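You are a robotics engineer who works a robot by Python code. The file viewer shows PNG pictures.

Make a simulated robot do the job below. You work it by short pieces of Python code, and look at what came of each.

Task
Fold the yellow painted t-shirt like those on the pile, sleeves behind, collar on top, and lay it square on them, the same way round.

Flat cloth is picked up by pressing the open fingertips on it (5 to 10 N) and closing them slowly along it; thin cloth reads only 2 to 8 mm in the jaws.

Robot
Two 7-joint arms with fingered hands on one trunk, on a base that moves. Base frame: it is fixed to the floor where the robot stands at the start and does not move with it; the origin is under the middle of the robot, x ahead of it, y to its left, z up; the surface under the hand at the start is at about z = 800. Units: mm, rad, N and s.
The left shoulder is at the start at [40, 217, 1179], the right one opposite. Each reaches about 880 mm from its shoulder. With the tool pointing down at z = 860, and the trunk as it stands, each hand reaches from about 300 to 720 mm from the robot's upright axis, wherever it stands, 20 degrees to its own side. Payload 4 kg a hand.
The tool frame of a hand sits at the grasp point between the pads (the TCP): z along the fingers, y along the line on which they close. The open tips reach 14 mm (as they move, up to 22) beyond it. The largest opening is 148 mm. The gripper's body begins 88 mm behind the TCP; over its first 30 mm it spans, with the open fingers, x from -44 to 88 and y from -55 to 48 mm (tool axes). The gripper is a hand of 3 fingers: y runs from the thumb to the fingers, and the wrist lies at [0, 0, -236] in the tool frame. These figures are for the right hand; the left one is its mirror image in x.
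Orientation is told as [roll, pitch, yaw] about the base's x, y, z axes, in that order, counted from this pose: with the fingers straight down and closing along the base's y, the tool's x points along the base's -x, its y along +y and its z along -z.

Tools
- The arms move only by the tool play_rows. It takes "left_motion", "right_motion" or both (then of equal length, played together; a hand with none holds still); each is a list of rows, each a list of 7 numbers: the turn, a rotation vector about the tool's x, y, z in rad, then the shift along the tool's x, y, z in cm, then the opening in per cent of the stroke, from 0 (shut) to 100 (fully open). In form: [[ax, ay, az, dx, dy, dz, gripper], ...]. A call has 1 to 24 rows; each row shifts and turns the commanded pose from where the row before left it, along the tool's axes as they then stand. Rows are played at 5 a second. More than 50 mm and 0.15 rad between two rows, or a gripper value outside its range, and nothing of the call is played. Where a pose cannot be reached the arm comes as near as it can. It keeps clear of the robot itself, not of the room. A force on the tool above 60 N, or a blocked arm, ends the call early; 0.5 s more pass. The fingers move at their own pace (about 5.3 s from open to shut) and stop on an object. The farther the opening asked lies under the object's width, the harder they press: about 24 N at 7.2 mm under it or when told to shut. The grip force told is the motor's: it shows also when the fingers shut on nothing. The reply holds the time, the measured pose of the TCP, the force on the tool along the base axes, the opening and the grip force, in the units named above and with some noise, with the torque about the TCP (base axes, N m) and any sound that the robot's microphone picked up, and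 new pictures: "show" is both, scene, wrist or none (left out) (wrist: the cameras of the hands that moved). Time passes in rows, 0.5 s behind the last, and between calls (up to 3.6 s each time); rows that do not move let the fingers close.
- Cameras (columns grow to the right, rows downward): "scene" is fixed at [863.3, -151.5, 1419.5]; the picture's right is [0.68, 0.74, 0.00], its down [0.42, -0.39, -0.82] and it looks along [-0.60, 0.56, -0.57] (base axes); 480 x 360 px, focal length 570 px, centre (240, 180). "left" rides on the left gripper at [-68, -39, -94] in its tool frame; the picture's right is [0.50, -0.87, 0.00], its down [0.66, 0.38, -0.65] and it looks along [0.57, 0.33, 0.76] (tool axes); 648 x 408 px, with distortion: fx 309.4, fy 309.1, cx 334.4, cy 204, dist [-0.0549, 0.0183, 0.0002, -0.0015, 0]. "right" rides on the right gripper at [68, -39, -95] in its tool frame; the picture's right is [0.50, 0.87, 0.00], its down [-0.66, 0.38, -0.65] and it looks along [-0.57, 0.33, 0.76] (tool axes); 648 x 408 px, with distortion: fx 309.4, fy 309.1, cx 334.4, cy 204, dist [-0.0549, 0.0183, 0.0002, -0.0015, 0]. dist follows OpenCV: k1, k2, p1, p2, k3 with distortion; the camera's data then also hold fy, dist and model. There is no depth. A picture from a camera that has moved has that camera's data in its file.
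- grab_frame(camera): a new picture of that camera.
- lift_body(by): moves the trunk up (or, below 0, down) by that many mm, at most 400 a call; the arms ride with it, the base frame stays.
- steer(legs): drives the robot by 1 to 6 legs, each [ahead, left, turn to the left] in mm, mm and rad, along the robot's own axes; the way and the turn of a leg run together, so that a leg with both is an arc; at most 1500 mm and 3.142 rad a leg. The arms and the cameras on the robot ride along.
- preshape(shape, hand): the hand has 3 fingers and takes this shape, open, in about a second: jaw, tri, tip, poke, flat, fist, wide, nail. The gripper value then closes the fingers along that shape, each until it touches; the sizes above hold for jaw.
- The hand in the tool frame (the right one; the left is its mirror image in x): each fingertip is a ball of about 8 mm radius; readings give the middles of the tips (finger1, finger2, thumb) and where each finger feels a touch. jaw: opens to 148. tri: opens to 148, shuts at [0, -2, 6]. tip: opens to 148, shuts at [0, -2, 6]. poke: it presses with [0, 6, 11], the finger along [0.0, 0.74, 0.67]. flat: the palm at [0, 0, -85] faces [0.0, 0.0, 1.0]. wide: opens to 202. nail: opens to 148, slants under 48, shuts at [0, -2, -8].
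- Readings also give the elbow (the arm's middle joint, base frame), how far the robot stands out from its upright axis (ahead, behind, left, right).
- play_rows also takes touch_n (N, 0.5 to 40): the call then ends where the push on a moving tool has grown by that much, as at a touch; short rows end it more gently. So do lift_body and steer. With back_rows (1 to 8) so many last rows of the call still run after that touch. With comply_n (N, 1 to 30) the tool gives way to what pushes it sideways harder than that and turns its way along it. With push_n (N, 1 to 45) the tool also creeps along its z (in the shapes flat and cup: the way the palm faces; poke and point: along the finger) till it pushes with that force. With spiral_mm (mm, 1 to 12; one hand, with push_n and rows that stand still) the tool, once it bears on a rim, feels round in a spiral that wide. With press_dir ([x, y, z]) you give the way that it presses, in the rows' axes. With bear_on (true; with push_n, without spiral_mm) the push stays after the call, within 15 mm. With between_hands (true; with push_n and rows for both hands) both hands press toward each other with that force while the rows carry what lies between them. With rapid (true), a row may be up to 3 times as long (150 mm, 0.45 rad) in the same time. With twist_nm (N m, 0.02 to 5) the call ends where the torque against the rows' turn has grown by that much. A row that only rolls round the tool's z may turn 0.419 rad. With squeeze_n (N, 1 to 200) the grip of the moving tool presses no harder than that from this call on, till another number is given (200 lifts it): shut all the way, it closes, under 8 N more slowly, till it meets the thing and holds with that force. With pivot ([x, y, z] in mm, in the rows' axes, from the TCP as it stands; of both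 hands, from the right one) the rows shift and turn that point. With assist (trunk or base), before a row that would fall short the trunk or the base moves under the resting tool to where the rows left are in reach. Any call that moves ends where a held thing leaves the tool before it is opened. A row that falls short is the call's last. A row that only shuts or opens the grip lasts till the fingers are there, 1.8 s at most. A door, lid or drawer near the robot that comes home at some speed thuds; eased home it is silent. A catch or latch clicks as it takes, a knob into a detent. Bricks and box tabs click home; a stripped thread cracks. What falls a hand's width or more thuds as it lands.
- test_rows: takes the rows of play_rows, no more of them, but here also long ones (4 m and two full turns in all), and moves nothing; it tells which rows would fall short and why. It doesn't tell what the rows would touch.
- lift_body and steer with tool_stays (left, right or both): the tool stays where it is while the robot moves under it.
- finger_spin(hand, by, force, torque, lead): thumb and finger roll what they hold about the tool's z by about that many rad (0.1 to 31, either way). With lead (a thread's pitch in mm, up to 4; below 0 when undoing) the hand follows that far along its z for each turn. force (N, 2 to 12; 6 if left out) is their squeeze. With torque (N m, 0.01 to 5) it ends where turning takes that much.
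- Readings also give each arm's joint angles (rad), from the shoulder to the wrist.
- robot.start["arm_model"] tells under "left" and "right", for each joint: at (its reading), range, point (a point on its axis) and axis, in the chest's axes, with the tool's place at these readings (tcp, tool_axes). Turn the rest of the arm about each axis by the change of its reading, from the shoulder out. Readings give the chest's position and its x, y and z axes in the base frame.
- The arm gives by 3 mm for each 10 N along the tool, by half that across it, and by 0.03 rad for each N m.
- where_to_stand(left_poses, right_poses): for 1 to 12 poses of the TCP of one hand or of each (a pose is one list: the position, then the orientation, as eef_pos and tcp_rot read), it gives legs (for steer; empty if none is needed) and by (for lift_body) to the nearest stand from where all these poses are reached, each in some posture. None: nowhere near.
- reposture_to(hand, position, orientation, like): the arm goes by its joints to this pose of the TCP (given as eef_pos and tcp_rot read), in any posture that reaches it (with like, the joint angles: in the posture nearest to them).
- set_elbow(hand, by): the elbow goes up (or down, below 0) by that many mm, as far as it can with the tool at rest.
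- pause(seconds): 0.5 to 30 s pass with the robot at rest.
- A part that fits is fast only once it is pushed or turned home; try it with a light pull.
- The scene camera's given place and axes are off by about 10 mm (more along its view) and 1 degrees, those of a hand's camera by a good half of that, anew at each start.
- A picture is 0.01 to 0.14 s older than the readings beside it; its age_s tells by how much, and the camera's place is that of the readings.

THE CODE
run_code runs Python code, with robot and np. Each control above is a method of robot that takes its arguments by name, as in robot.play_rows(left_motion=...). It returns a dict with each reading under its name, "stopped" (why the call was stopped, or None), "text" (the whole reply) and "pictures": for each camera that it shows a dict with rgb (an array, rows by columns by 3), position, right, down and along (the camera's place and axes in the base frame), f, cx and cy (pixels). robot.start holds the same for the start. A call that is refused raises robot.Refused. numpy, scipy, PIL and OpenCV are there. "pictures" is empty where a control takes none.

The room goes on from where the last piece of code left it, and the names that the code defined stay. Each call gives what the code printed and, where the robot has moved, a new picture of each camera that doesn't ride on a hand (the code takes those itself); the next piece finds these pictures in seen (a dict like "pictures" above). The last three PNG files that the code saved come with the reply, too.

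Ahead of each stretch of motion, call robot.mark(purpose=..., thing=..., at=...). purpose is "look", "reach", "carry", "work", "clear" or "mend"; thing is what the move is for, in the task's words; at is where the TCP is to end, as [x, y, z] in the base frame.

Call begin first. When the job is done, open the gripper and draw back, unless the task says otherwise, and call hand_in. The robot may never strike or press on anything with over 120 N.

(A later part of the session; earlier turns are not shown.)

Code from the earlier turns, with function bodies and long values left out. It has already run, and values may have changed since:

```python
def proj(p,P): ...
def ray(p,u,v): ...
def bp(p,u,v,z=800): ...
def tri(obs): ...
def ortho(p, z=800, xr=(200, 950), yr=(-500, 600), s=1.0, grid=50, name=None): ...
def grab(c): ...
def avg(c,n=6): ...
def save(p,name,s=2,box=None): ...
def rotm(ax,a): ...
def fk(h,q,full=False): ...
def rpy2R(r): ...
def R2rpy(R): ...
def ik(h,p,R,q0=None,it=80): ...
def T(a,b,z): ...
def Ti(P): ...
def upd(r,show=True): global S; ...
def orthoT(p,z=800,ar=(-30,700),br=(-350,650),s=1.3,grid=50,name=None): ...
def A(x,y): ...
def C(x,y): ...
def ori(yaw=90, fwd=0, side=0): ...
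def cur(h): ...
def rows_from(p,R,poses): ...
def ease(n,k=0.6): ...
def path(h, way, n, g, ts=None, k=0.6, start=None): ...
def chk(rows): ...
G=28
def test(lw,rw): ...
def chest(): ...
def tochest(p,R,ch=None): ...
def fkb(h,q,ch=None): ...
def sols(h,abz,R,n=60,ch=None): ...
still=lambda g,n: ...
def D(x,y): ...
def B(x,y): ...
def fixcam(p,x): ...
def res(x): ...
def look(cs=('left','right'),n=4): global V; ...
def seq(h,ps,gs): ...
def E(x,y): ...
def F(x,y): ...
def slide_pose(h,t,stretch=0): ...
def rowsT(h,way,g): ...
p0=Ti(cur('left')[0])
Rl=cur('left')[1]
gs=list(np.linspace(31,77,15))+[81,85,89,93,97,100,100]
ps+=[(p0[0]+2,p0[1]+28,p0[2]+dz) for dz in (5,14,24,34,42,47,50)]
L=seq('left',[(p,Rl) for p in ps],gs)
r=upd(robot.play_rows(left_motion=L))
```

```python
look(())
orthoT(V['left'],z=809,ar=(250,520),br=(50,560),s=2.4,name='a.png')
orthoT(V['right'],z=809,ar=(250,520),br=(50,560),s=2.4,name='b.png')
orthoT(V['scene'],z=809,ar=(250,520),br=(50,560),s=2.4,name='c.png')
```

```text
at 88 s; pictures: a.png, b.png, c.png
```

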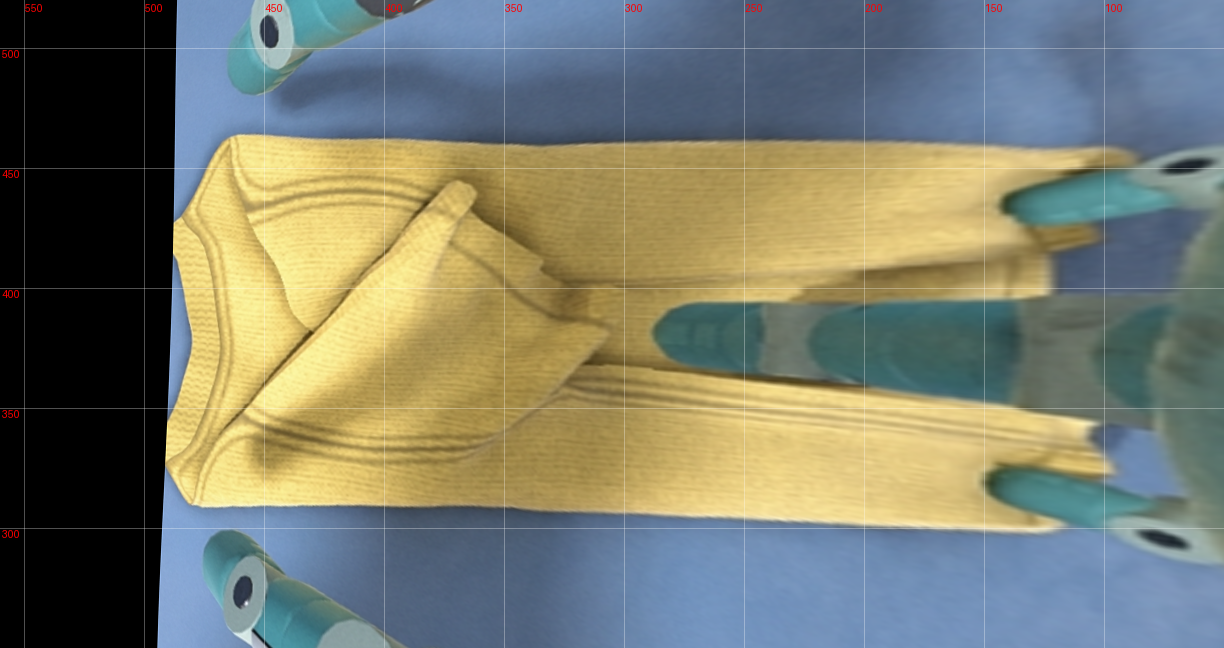

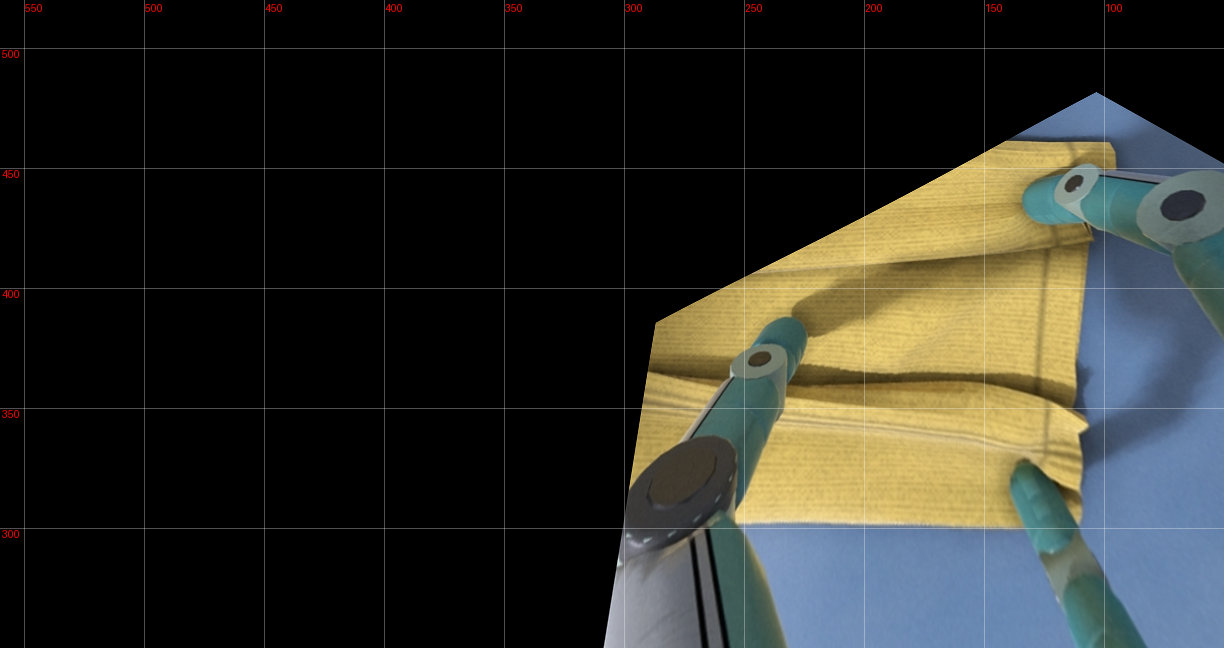

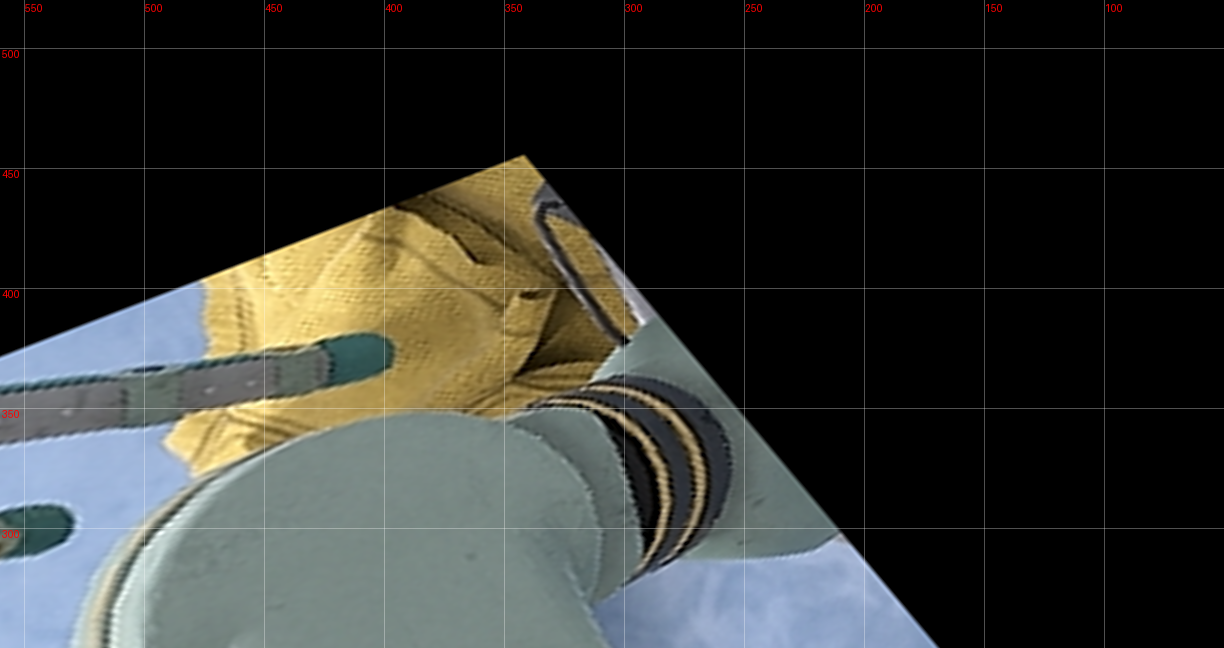

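```python
Vm=V
robot.mark(purpose='mend',thing='yellow t-shirt, take the near flap by cuff and hem corner to fold it wider',at=T(424,364,860).round().tolist())
n=20
pr0=Ti(cur('right')[0]);Rr0=cur('right')[1]
gL=list(np.linspace(100,26,n+1)[1:])
gR=[82,84,84]+list(np.linspace(80,22,n-3))
L=path('left',[((424,366,866),ori(90,2))],n,gL)
Rr=path('right',[((pr0[0],pr0[1],848),Rr0),((338,122,858),ori(90))],n,gR,ts=[0,0.14,1],k=0.2)
t=robot.test_rows(left_motion=L,right_motion=Rr)['text'];print(t[:300],chk(L),chk(Rr))
if t.startswith('every'):
    r=upd(robot.play_rows(left_motion=L,right_motion=Rr))
    look(('scene','left','right'))
```

```text
every row is in reach
left fingertips at the last pose, as now bent (base frame): [[639.0, 480.0, 859.0], [656.0, 339.0, 859.0], [770.0, 425.0, 863.0]]
right fingertips at the last pose, as now bent (base frame): [[607.0, 100.0, 851.0], [592.0, 215.0, 851.0], [699.0, 170.0, 851.0]] (20, np.float64(0.032), np.float64(5.0)) (20, np.float64(0.098), np.float64(10.6))
t 93.7 stopped None base [40.8, 240.3, 0.121] chest z 1124.1
  left abz [423.5 366.1 866.6] rpy [-2.  -0.1 97.2] F [0.4, 0.0, -0.1] w 38.6 gf 0.1 elbow [413.0, 512.0, 1124.0]
  right abz [337.2 121.2 857.3] rpy [ 0.2 -0.3 97. ] F [-0.5, 0.6, 0.8] w 33.0 gf 0.0 elbow [456.0, -56.0, 1148.0]
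at 94 s; pictures: scene, scene.png, left.png, right.png
```

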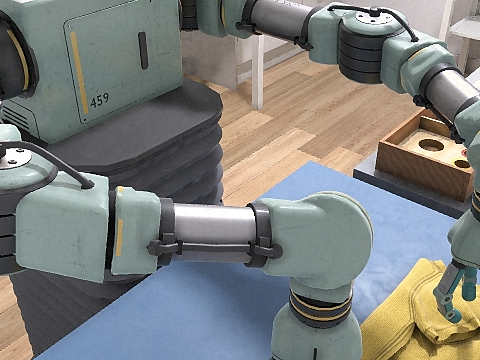

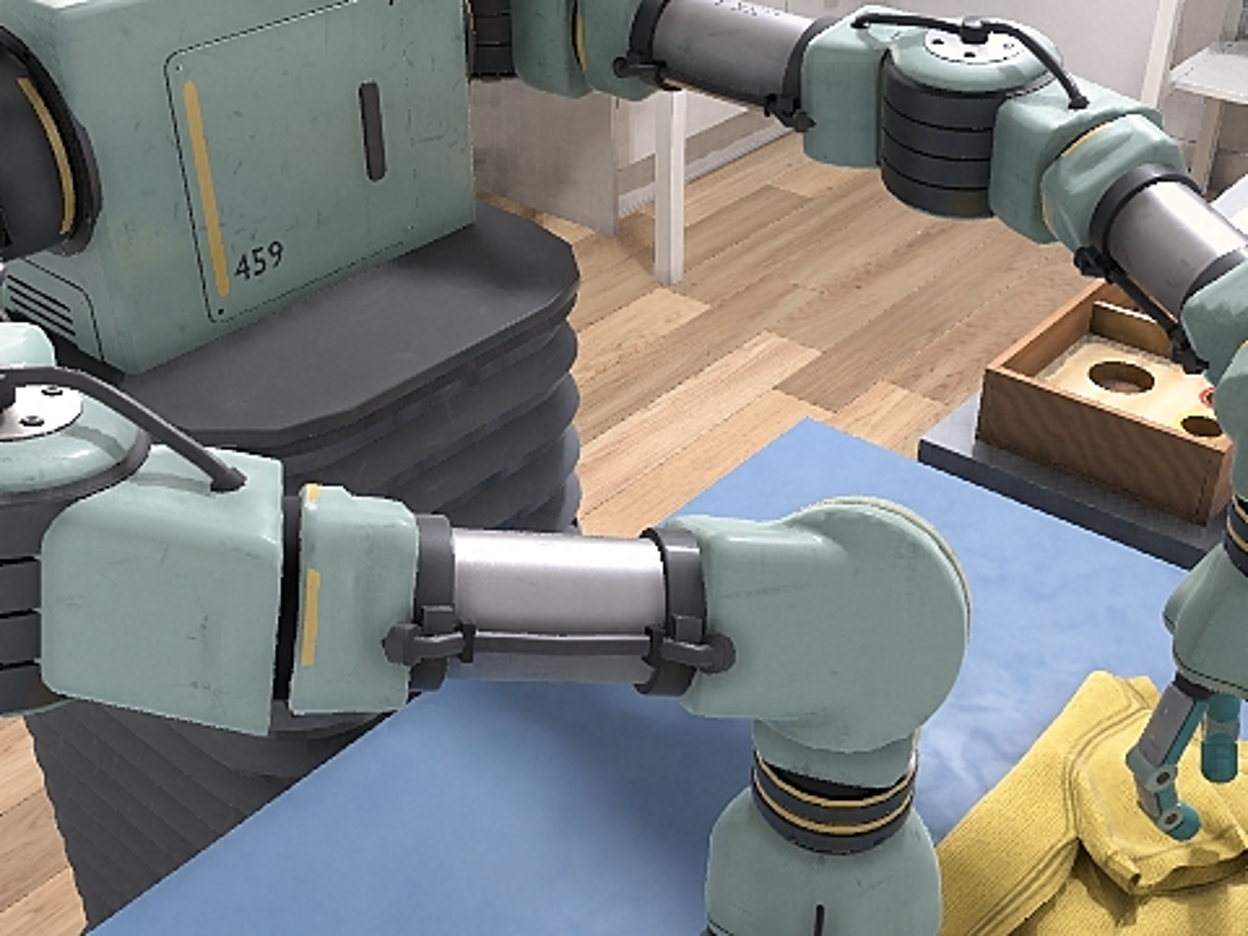

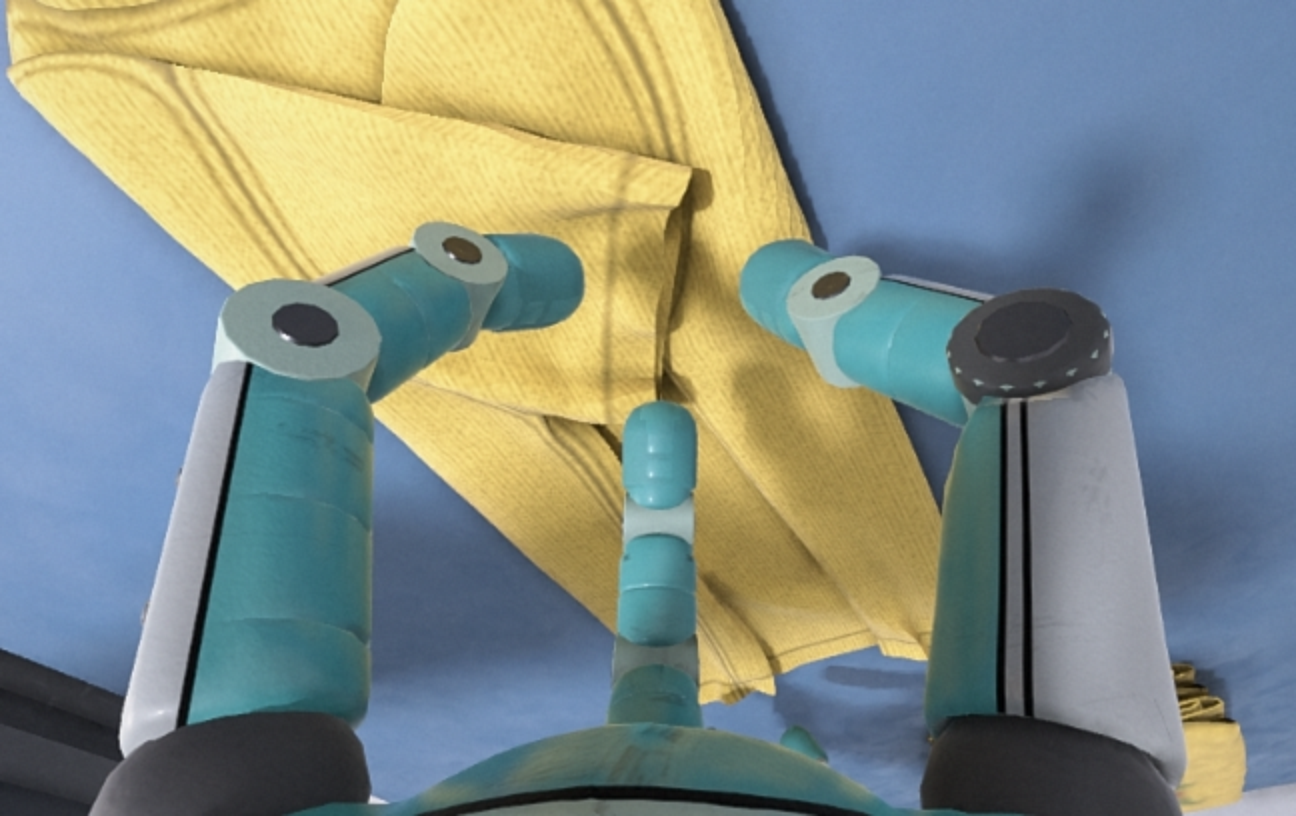

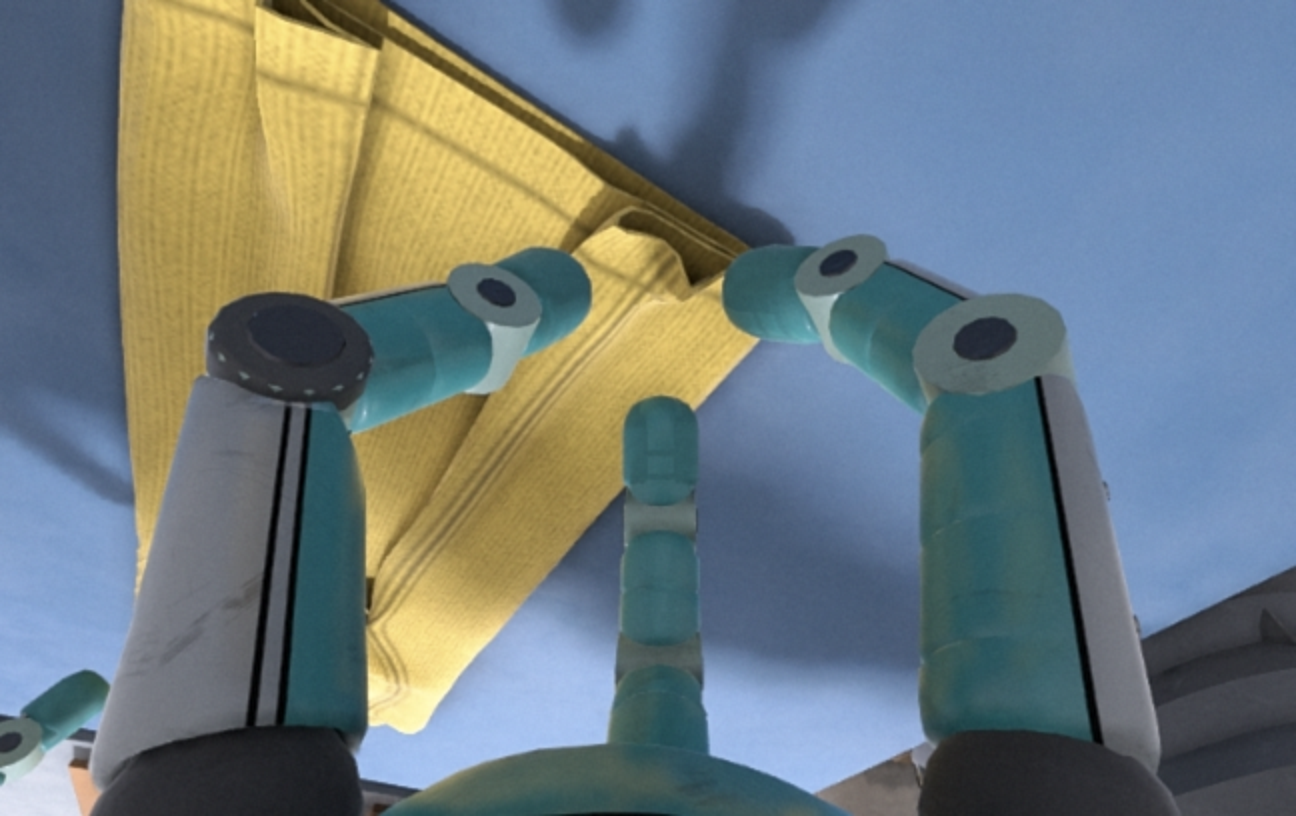

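```python
for k,obs_ in {'cuff tip':[(V['left'],*C(692,170)),(Vm['left'],*C(832,397))],
 'cuff tip2':[(V['left'],*C(679,207)),(Vm['left'],*C(815,415))],
 'cuff low':[(V['left'],*C(648,425)),(Vm['left'],*C(665,514)),(V['scene'],*D(1135,893))],
 'cross':[(V['left'],*C(382,103)),(Vm['left'],*C(641,245))],
 'far armpit':[(V['left'],*C(668,372)),(V['scene'],*D(1140,900))],
 'hem flap':[(V['left'],*C(775,693)),(V['right'],*C(620,212))],
 'far flap tip':[(V['left'],*C(883,655)),(V['right'],*C(380,47))],
 'near shoulder':[(V['left'],*C(8,72)),(V['right'],*C(412,733)),(V['scene'],*D(1095,672))]}.items():
    X,e=tri(obs_);print(k,Ti(X).round(1),e)
orthoT(V['left'],z=818,ar=(280,490),br=(250,500),s=4,grid=25,name='a.png')
orthoT(V['right'],z=811,ar=(280,490),br=(60,310),s=4,grid=25,name='b.png')
```

```text
cuff tip [441.1 382.1 821.2] [array([-0.8,  1.9]), array([ 1.2, -0.9])]
cuff tip2 [435.1 377.4 824.9] [array([-0.2,  0.6]), array([ 0.3, -0.3])]
cuff low [393.4 320.8 820.5] [array([ 0.5, -4.4]), array([10.8,  1. ]), array([-7., -4.])]
cross [382.9 430.2 809.3] [array([-0.4,  1.7]), array([ 1.1, -1. ])]
far armpit [404.6 326.8 811. ] [array([ 0.8, -0.5]), array([-0.4, -0.3])]
hem flap [351.6 114.3 816.2] [array([ 1. , -0.4]), array([1.8, 1.8])]
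far flap tip [412.2 108.6 810.2] [array([1.5, 0. ]), array([3.4, 2.5])]
near shoulder [311.4 479.1 808.1] [array([0.3, 3.2]), array([ 1.7, -1.3]), array([ 1.9, -0.4])]
at 94 s; pictures: a.png, b.png
```

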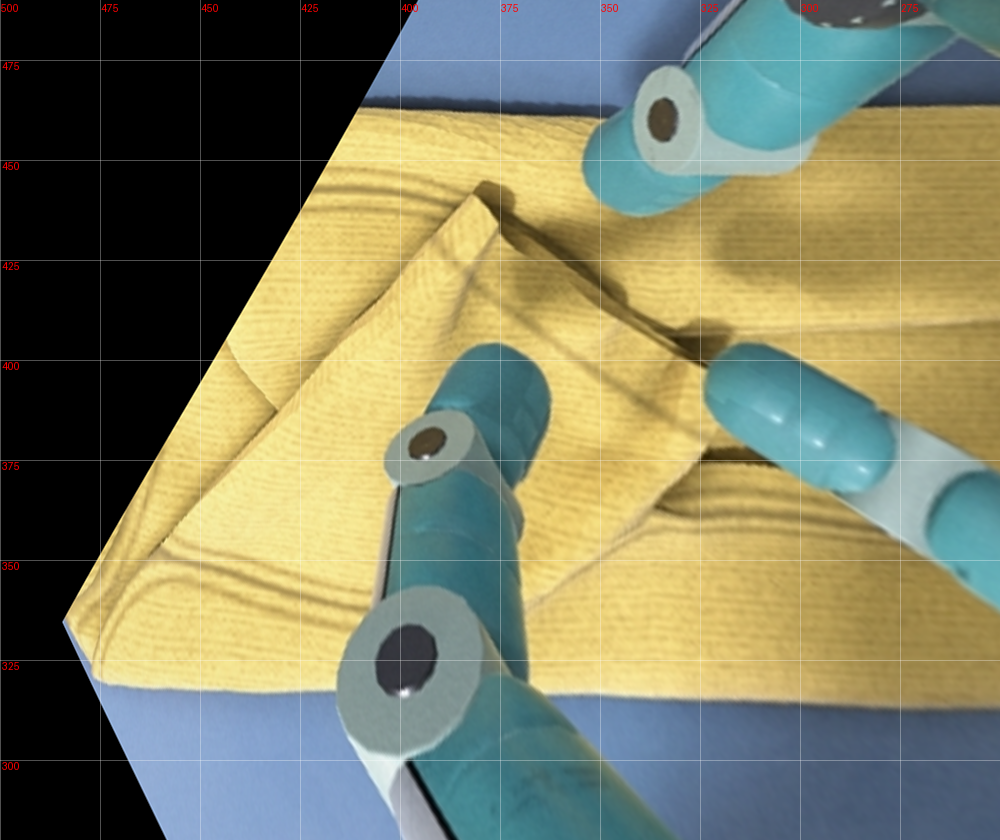

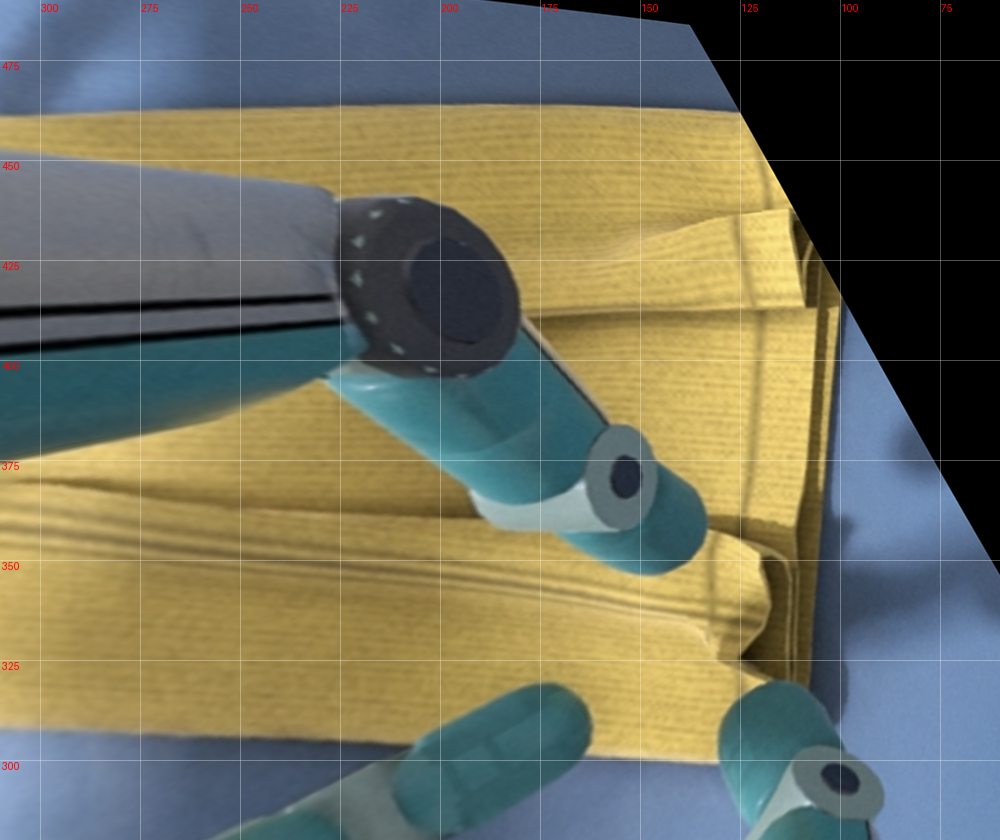

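```python
n=6
L=path('left',[((424,378,826.5),ori(90,0.5))],n,26)
Rr=path('right',[((343,128,821),ori(90,-1))],n,22)
gl=np.r_[np.linspace(26,0,9)[1:],0,0];gr=np.r_[np.linspace(22,0,9)[1:],0,0]
L+=[[0,0,0,0,0,0,float(g)] for g in gl];Rr+=[[0,0,0,0,0,0,float(g)] for g in gr]
t=robot.test_rows(left_motion=L,right_motion=Rr)['text'];print(t[:300])
if t.startswith('every'):
    r=upd(robot.play_rows(left_motion=L,right_motion=Rr))
    print(r['left_fingertips'],r['right_fingertips'])
    look(('left','right'),n=2)
```

```text
every row is in reach
left fingertips at the last pose, as now bent (base frame): [[672.0, 448.0, 820.0], [677.0, 402.0, 820.0], [714.0, 430.0, 820.0]]
right fingertips at the last pose, as now bent (base frame): [[628.0, 147.0, 815.0], [623.0, 189.0, 815.0], [662.0, 172.0, 814.0]]
t 97.8 stopped None base [40.8, 240.3, 0.121] chest z 1124.1
  left abz [424.7 377.8 826.2] rpy [-0.7  0.2 97.1] F [0.4, 0.0, 0.1] w 13.7 gf 24.4 elbow [412.0, 506.0, 1099.0]
  right abz [343.8 128.  820.6] rpy [ 1.1  0.3 97.1] F [0.3, -0.1, 1.2] w 18.3 gf 24.1 elbow [461.0, -38.0, 1125.0]
[[-6.8, 1.3, 2.2], [6.9, 2.1, 2.2], [0.0, -6.6, 1.7]] [[7.5, 3.4, 1.6], [-7.1, 3.9, 1.3], [-0.6, -11.1, 3.4]]
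at 98 s; pictures: scene, left.png, right.png
```

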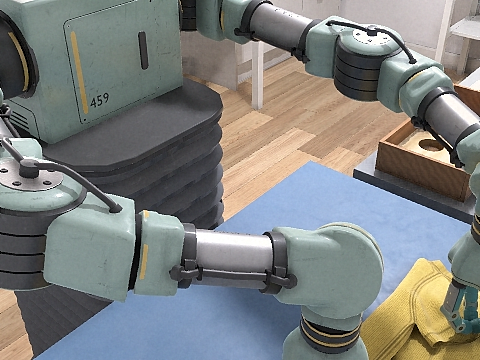

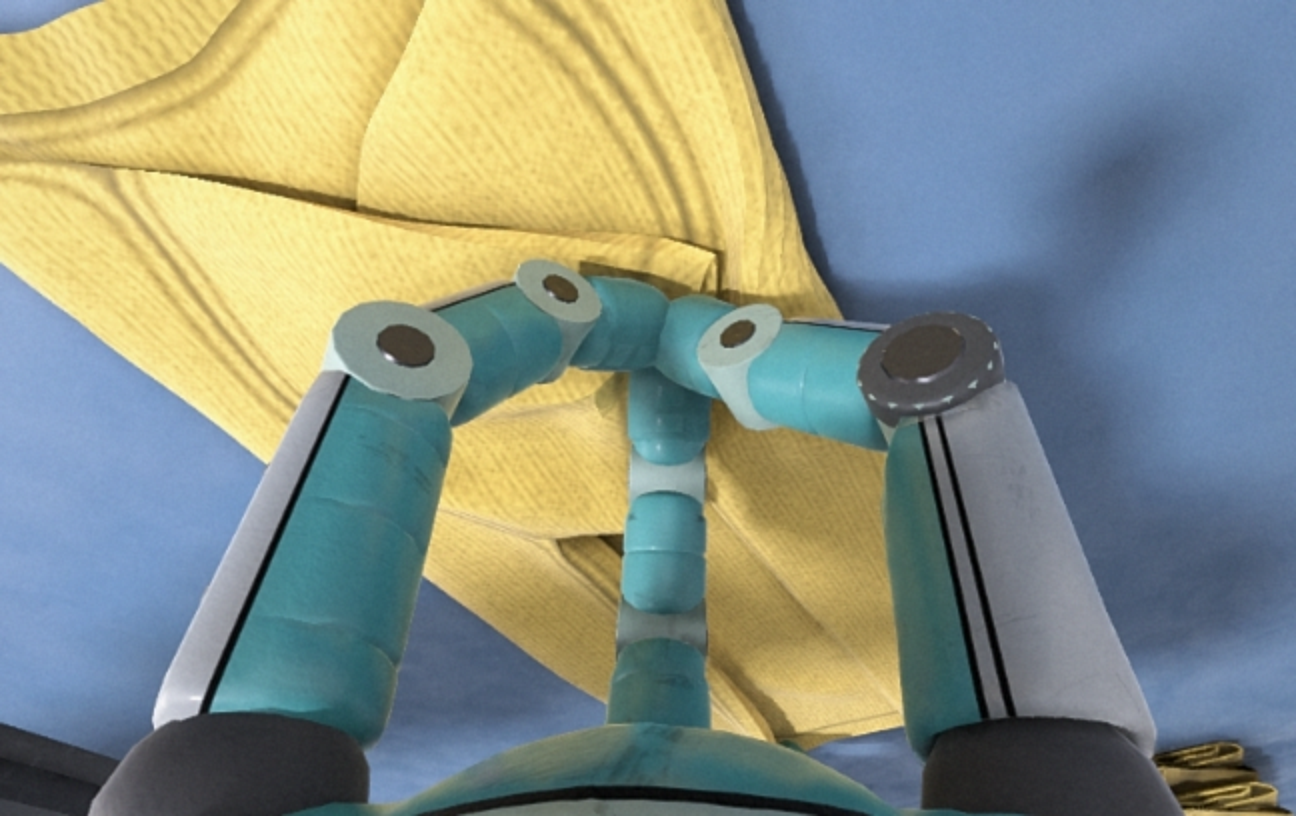

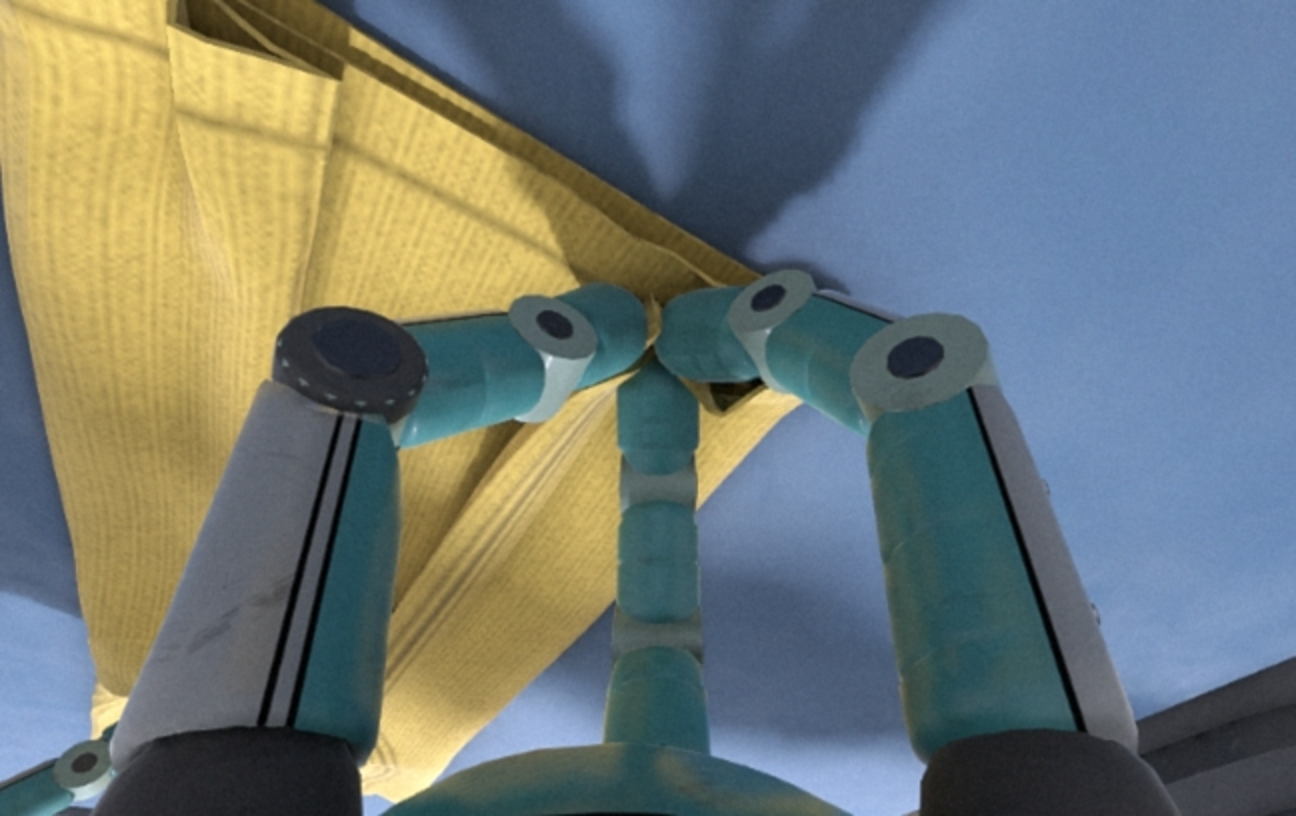

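```python
n=12
gs=[0,0,5,10,15,20,24,G,G,G,G,G]
L=path('left',[((424,378,842),ori(80,0.5)),((423,380,844),ori(40,0.5)),((423,380,838),ori(28,0.5))],n,gs,ts=[0,.2,.8,1],k=0.2)
t=robot.test_rows(left_motion=L)['text'];print(t[:300],chk(L))
r=upd(robot.play_rows(left_motion=L))
look(('left',),n=2)
orthoT(V['left'],z=815,ar=(280,490),br=(250,500),s=4,grid=25,name='a.png')
```

```text
every row is in reach
left fingertips at the last pose, as now bent (base frame): [[691.0, 433.0, 836.0], [679.0, 426.0, 836.0], [689.0, 424.0, 837.0]] (12, np.float64(0.106), np.float64(7.3))
t 100.7 stopped None base [40.8, 240.3, 0.121] chest z 1124.1
  left abz [423.  379.6 838.2] rpy [ 0.2  0.  34.6] F [-0.6, -0.1, -0.3] w 41.9 gf 0.0 elbow [413.0, 505.0, 1111.0]
  right abz [343.9 128.  820.5] rpy [ 1.1  0.3 97.1] F [0.2, 0.1, 1.0] w 18.3 gf 24.0 elbow [461.0, -38.0, 1125.0]
at 101 s; pictures: scene, left.png, a.png
```

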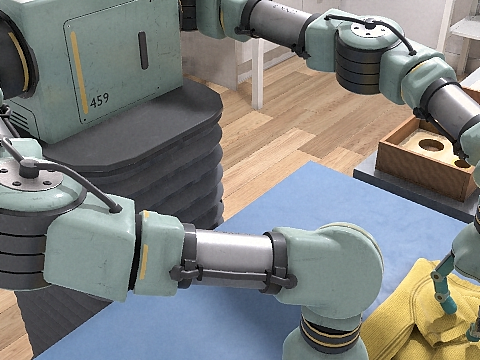

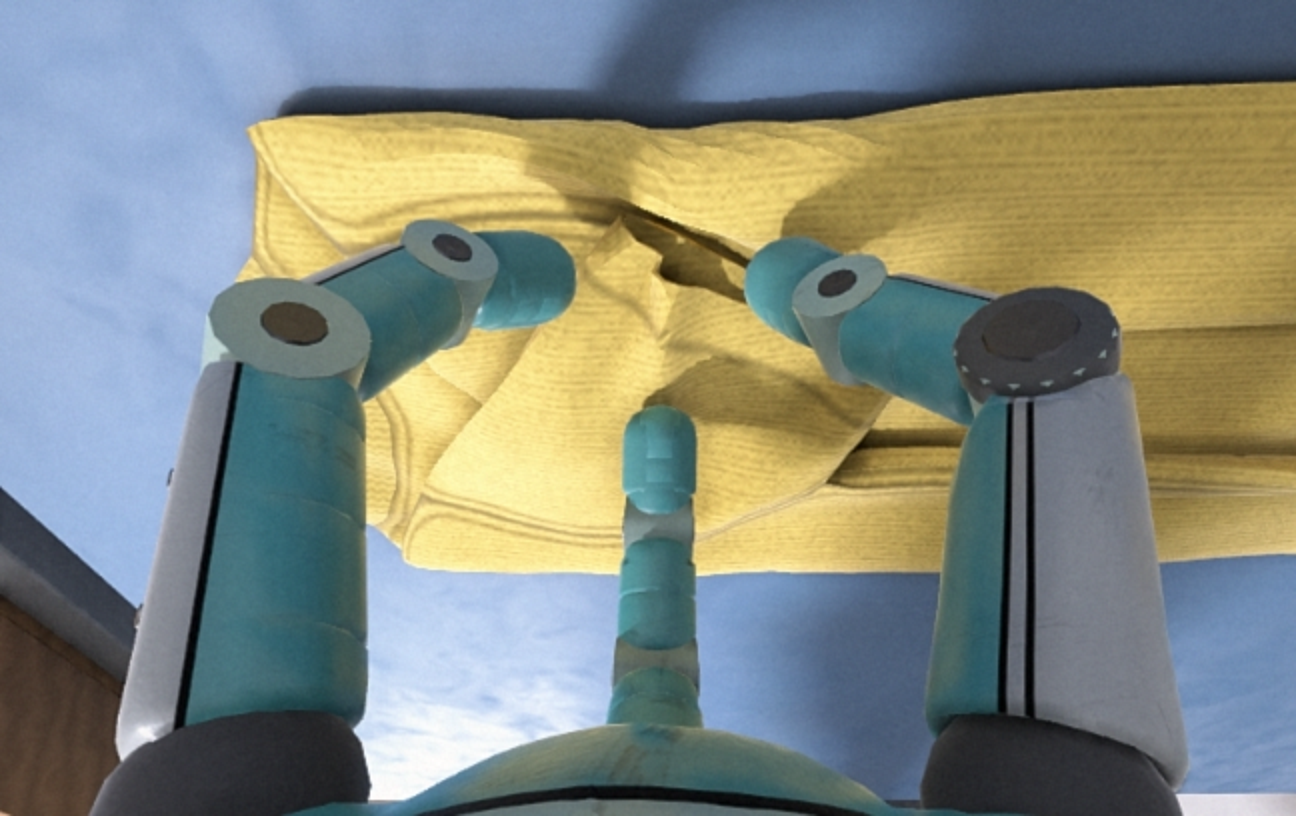

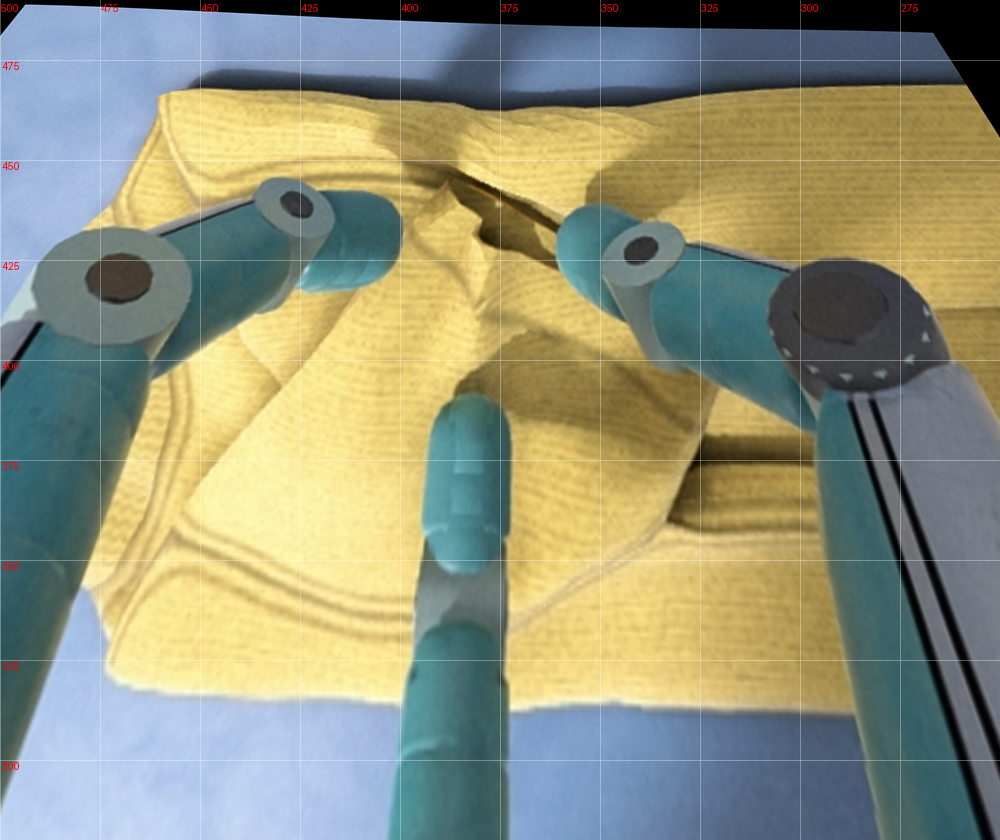

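```python
L=path('left',[((423,382,822),ori(28,0.5))],4,G)+still(G,2)
r=upd(robot.play_rows(left_motion=L))
L=[[0,0,0,0,0,0.012 if 4<i<9 else 0,float(g)] for i,g in enumerate(np.r_[np.linspace(G,0,9)[1:],0,0])]
r=upd(robot.play_rows(left_motion=L))
print(r['left_fingertips'])
look(('left',),n=2)
```

```text
t 102.4 stopped None base [40.8, 240.3, 0.121] chest z 1124.1
  left abz [423.1 381.9 822.2] rpy [-0.5 -0.6 35.1] F [0.3, 0.2, 1.2] w 41.6 gf 0.0 elbow [412.0, 512.0, 1102.0]
  right abz [343.8 128.  820.5] rpy [ 1.1  0.3 97.1] F [0.4, 0.1, 1.2] w 18.3 gf 23.7 elbow [461.0, -38.0, 1125.0]
t 105.2 stopped None base [40.8, 240.3, 0.121] chest z 1124.1
  left abz [423.  381.9 821.8] rpy [-0.5 -0.6 35.1] F [0.0, 0.4, 0.2] w 16.9 gf 23.7 elbow [412.0, 512.0, 1102.0]
  right abz [343.8 128.1 820.6] rpy [ 1.1  0.3 97.1] F [0.1, -0.2, 1.2] w 18.3 gf 24.1 elbow [461.0, -38.0, 1125.0]
[[-8.3, 3.8, 1.6], [7.6, 2.8, 1.9], [0.1, -10.0, 4.0]]
at 105 s; pictures: scene, left.png
```

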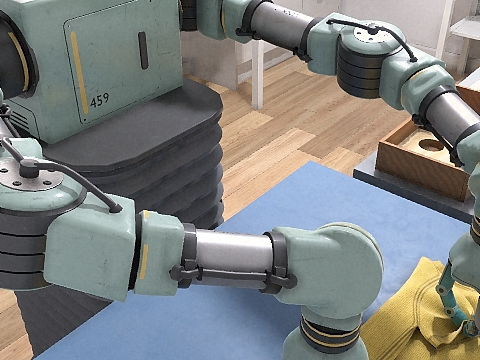

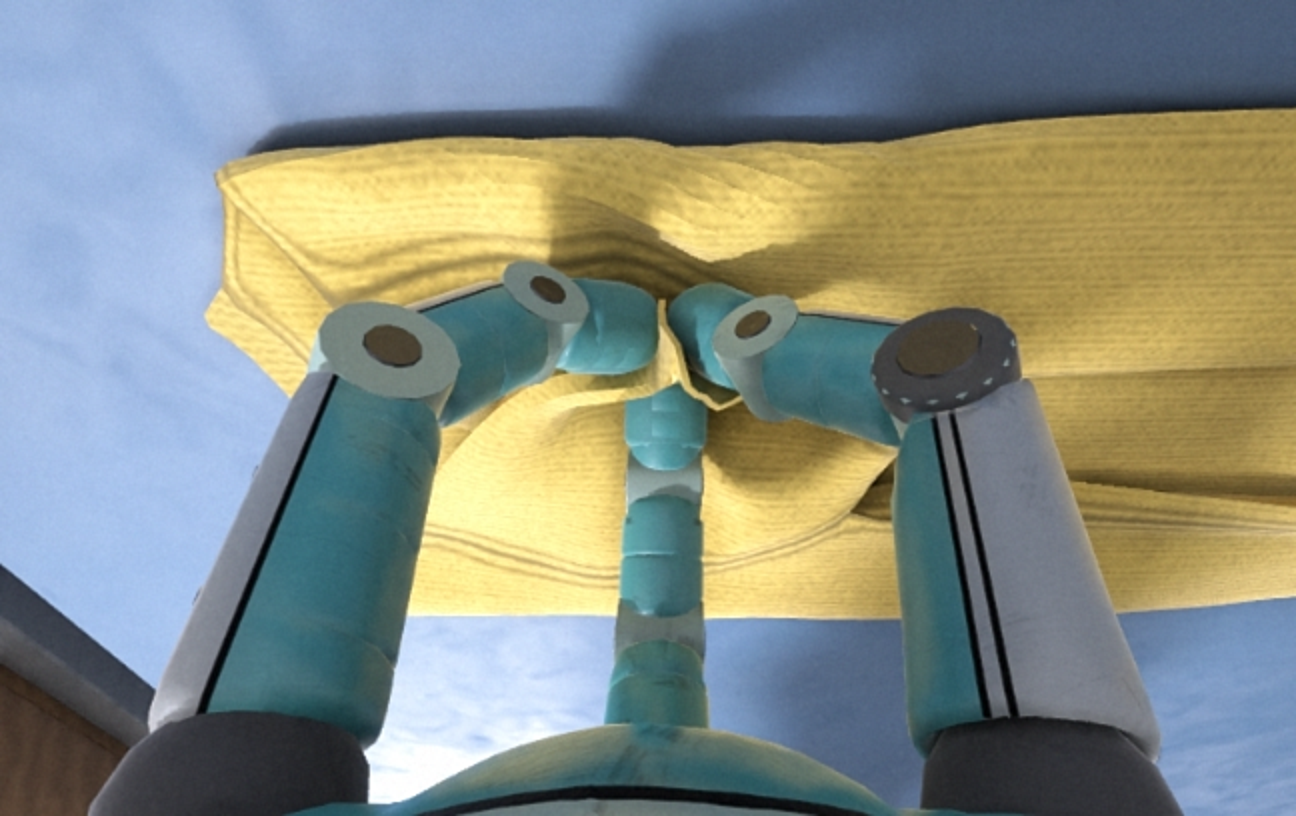

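```python
robot.mark(purpose='mend',thing='yellow t-shirt, open the near flap to fold it wider',at=T(385,385,880).round().tolist())
n=7
L=path('left',[((412,383,850),ori(28)),((385,385,880),ori(28))],n,0)
Rr=path('right',[((338,128,832),ori(90)),((328,128,842),ori(90))],n,0)
r=upd(robot.play_rows(left_motion=L,right_motion=Rr))
look(('scene','left','right'),n=2)
```

```text
t 108.0 stopped None base [40.8, 240.3, 0.121] chest z 1124.7
  left abz [385.2 385.1 880.1] rpy [ 0.  0. 35.] F [0.2, -0.1, -0.3] w 16.7 gf 23.9 elbow [400.0, 568.0, 1143.0]
  right abz [327.5 128.  841.8] rpy [ 0.  -0.2 97.1] F [0.0, 0.0, 0.3] w 18.3 gf 23.8 elbow [456.0, -56.0, 1139.0]
at 108 s; pictures: scene, scene.png, left.png, right.png
```

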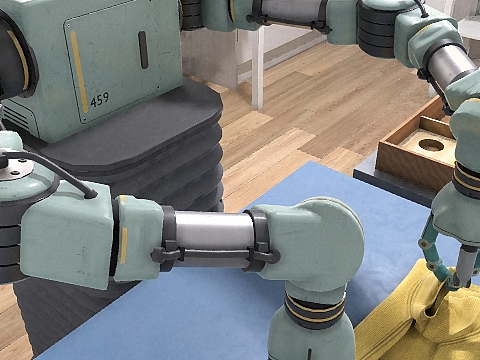

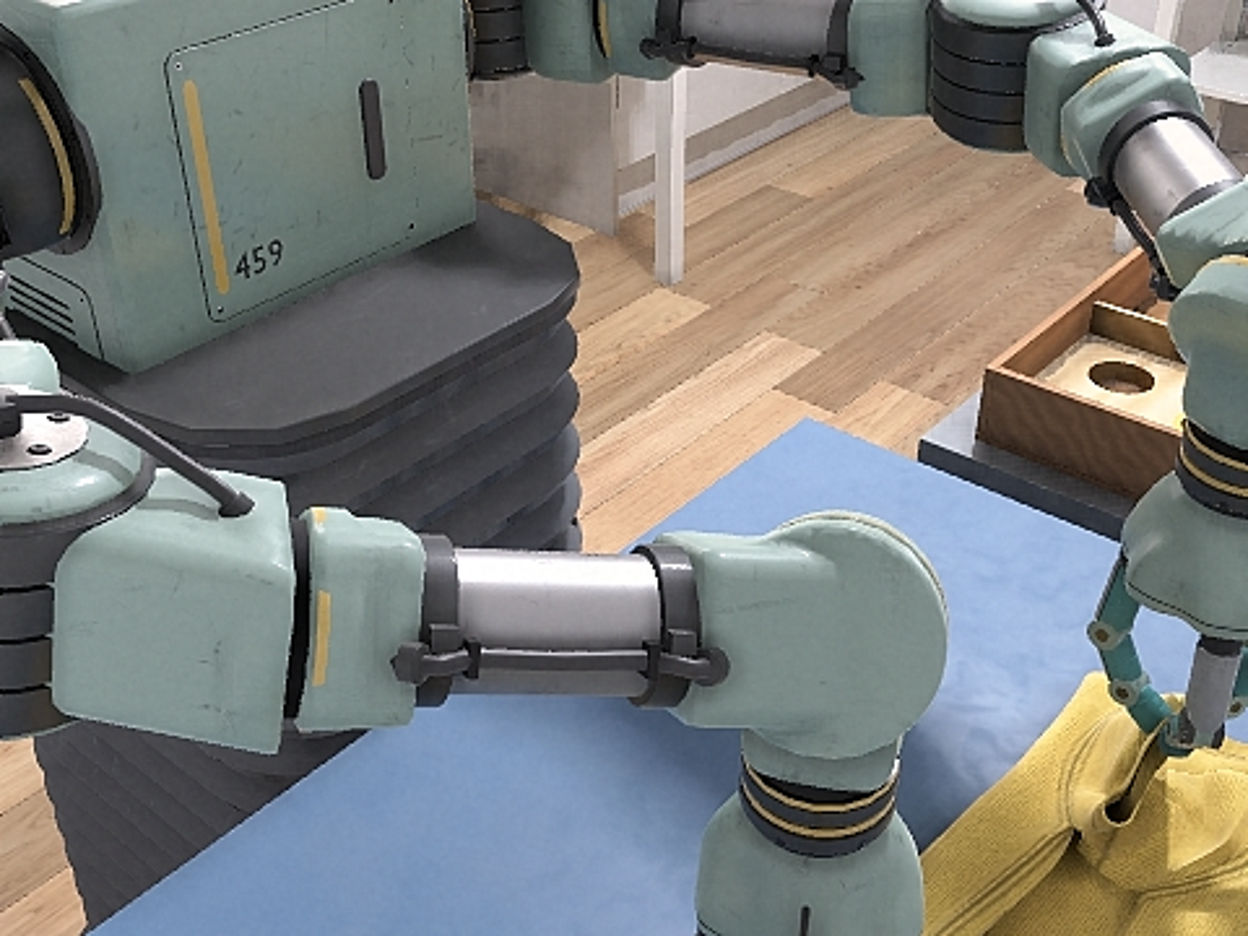

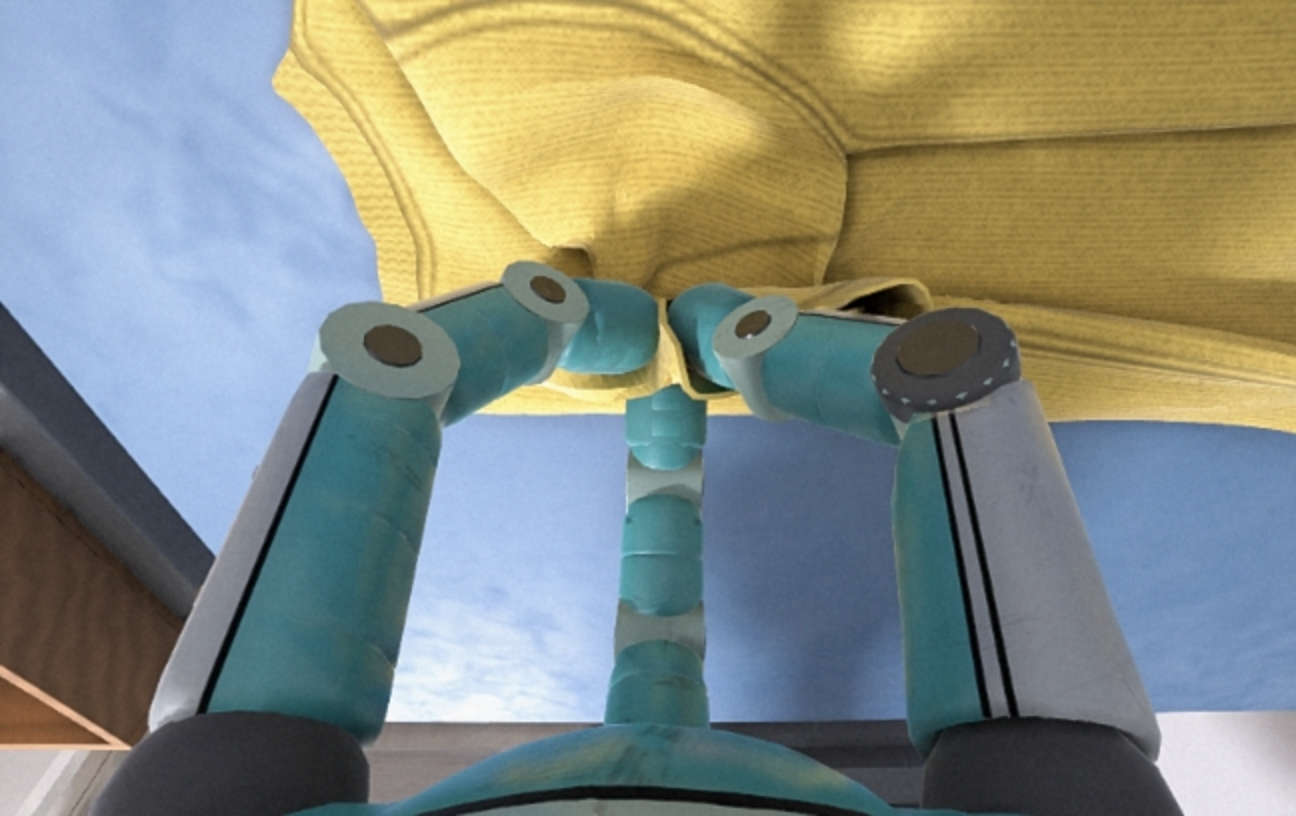

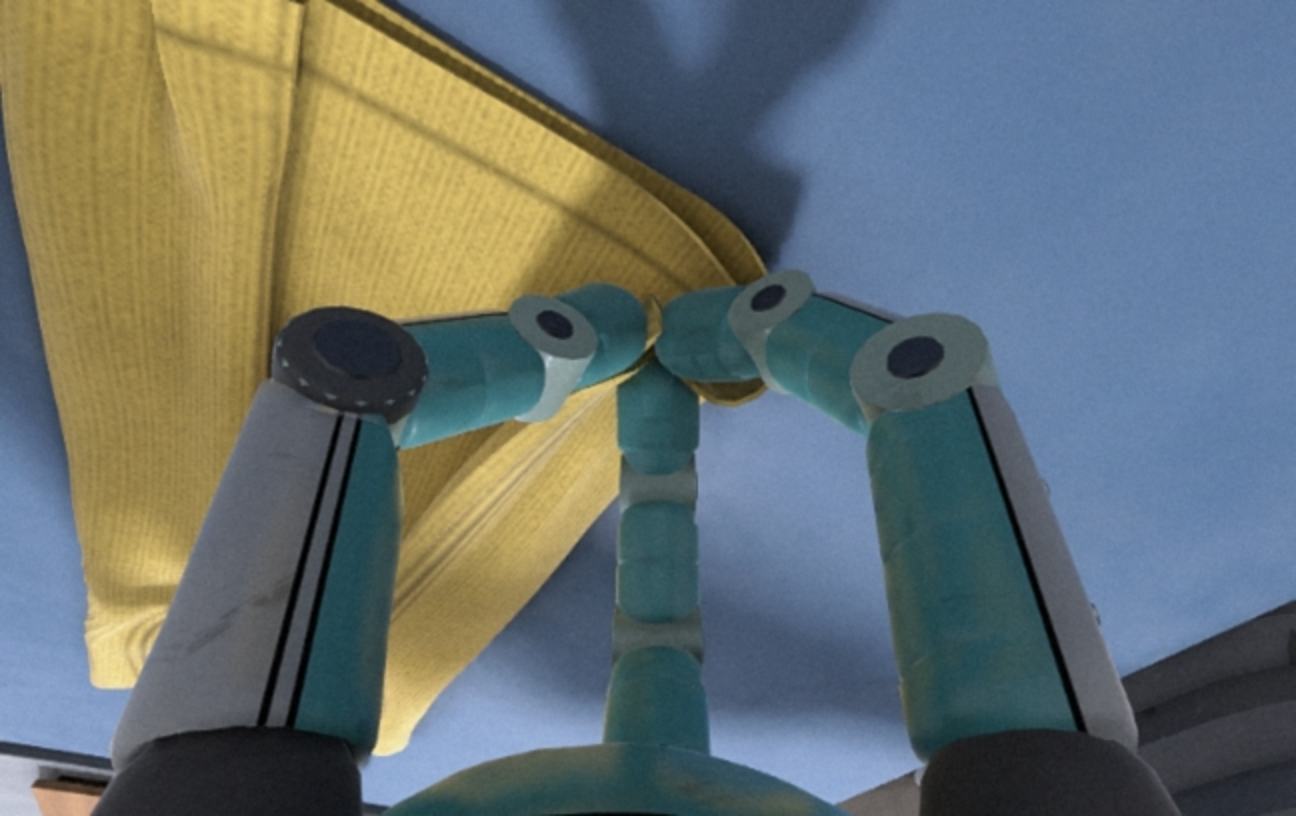

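```python
robot.mark(purpose='mend',thing='yellow t-shirt, open the near flap and draw the shirt smooth',at=T(78,392,832).round().tolist())
n=22
ts=[0,.18,.4,.62,1]
L=path('left',[((315,388,912),ori(28)),((232,391,888),ori(28)),((172,392,845),ori(28)),((78,392,832),ori(28))],n,0,ts=ts,k=0.5)
Rr=path('right',[((300,127,852),ori(90)),((266,126,843),ori(90)),((236,126,829),ori(90)),((143,126,826),ori(90))],n,0,ts=ts,k=0.5)
t=robot.test_rows(left_motion=L,right_motion=Rr)['text'];print(t[:300],chk(L))
if t.startswith('every'):
    r=upd(robot.play_rows(left_motion=L,right_motion=Rr))
    look(('scene','left','right'),n=3)
```

```text
every row is in reach
left fingertips at the last pose, as now bent (base frame): [[346.0, 407.0, 828.0], [333.0, 397.0, 828.0], [347.0, 391.0, 827.0]]
right fingertips at the last pose, as now bent (base frame): [[436.0, 136.0, 824.0], [434.0, 149.0, 824.0], [450.0, 144.0, 823.0]] (22, np.float64(0.0), np.float64(21.8))
t 112.9 stopped None base [40.8, 240.3, 0.121] chest z 1124.7
  left abz [ 77.2 392.3 830.3] rpy [-0.1  0.  35. ] F [0.6, -0.2, -0.4] w 16.7 gf 24.1 elbow [347.0, 676.0, 1098.0]
  right abz [143.2 125.8 825.7] rpy [-0.1 -0.1 97.1] F [0.4, 0.2, 0.5] w 18.3 gf 24.4 elbow [429.0, -131.0, 1125.0]
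at 113 s; pictures: scene, scene.png, left.png, right.png
```

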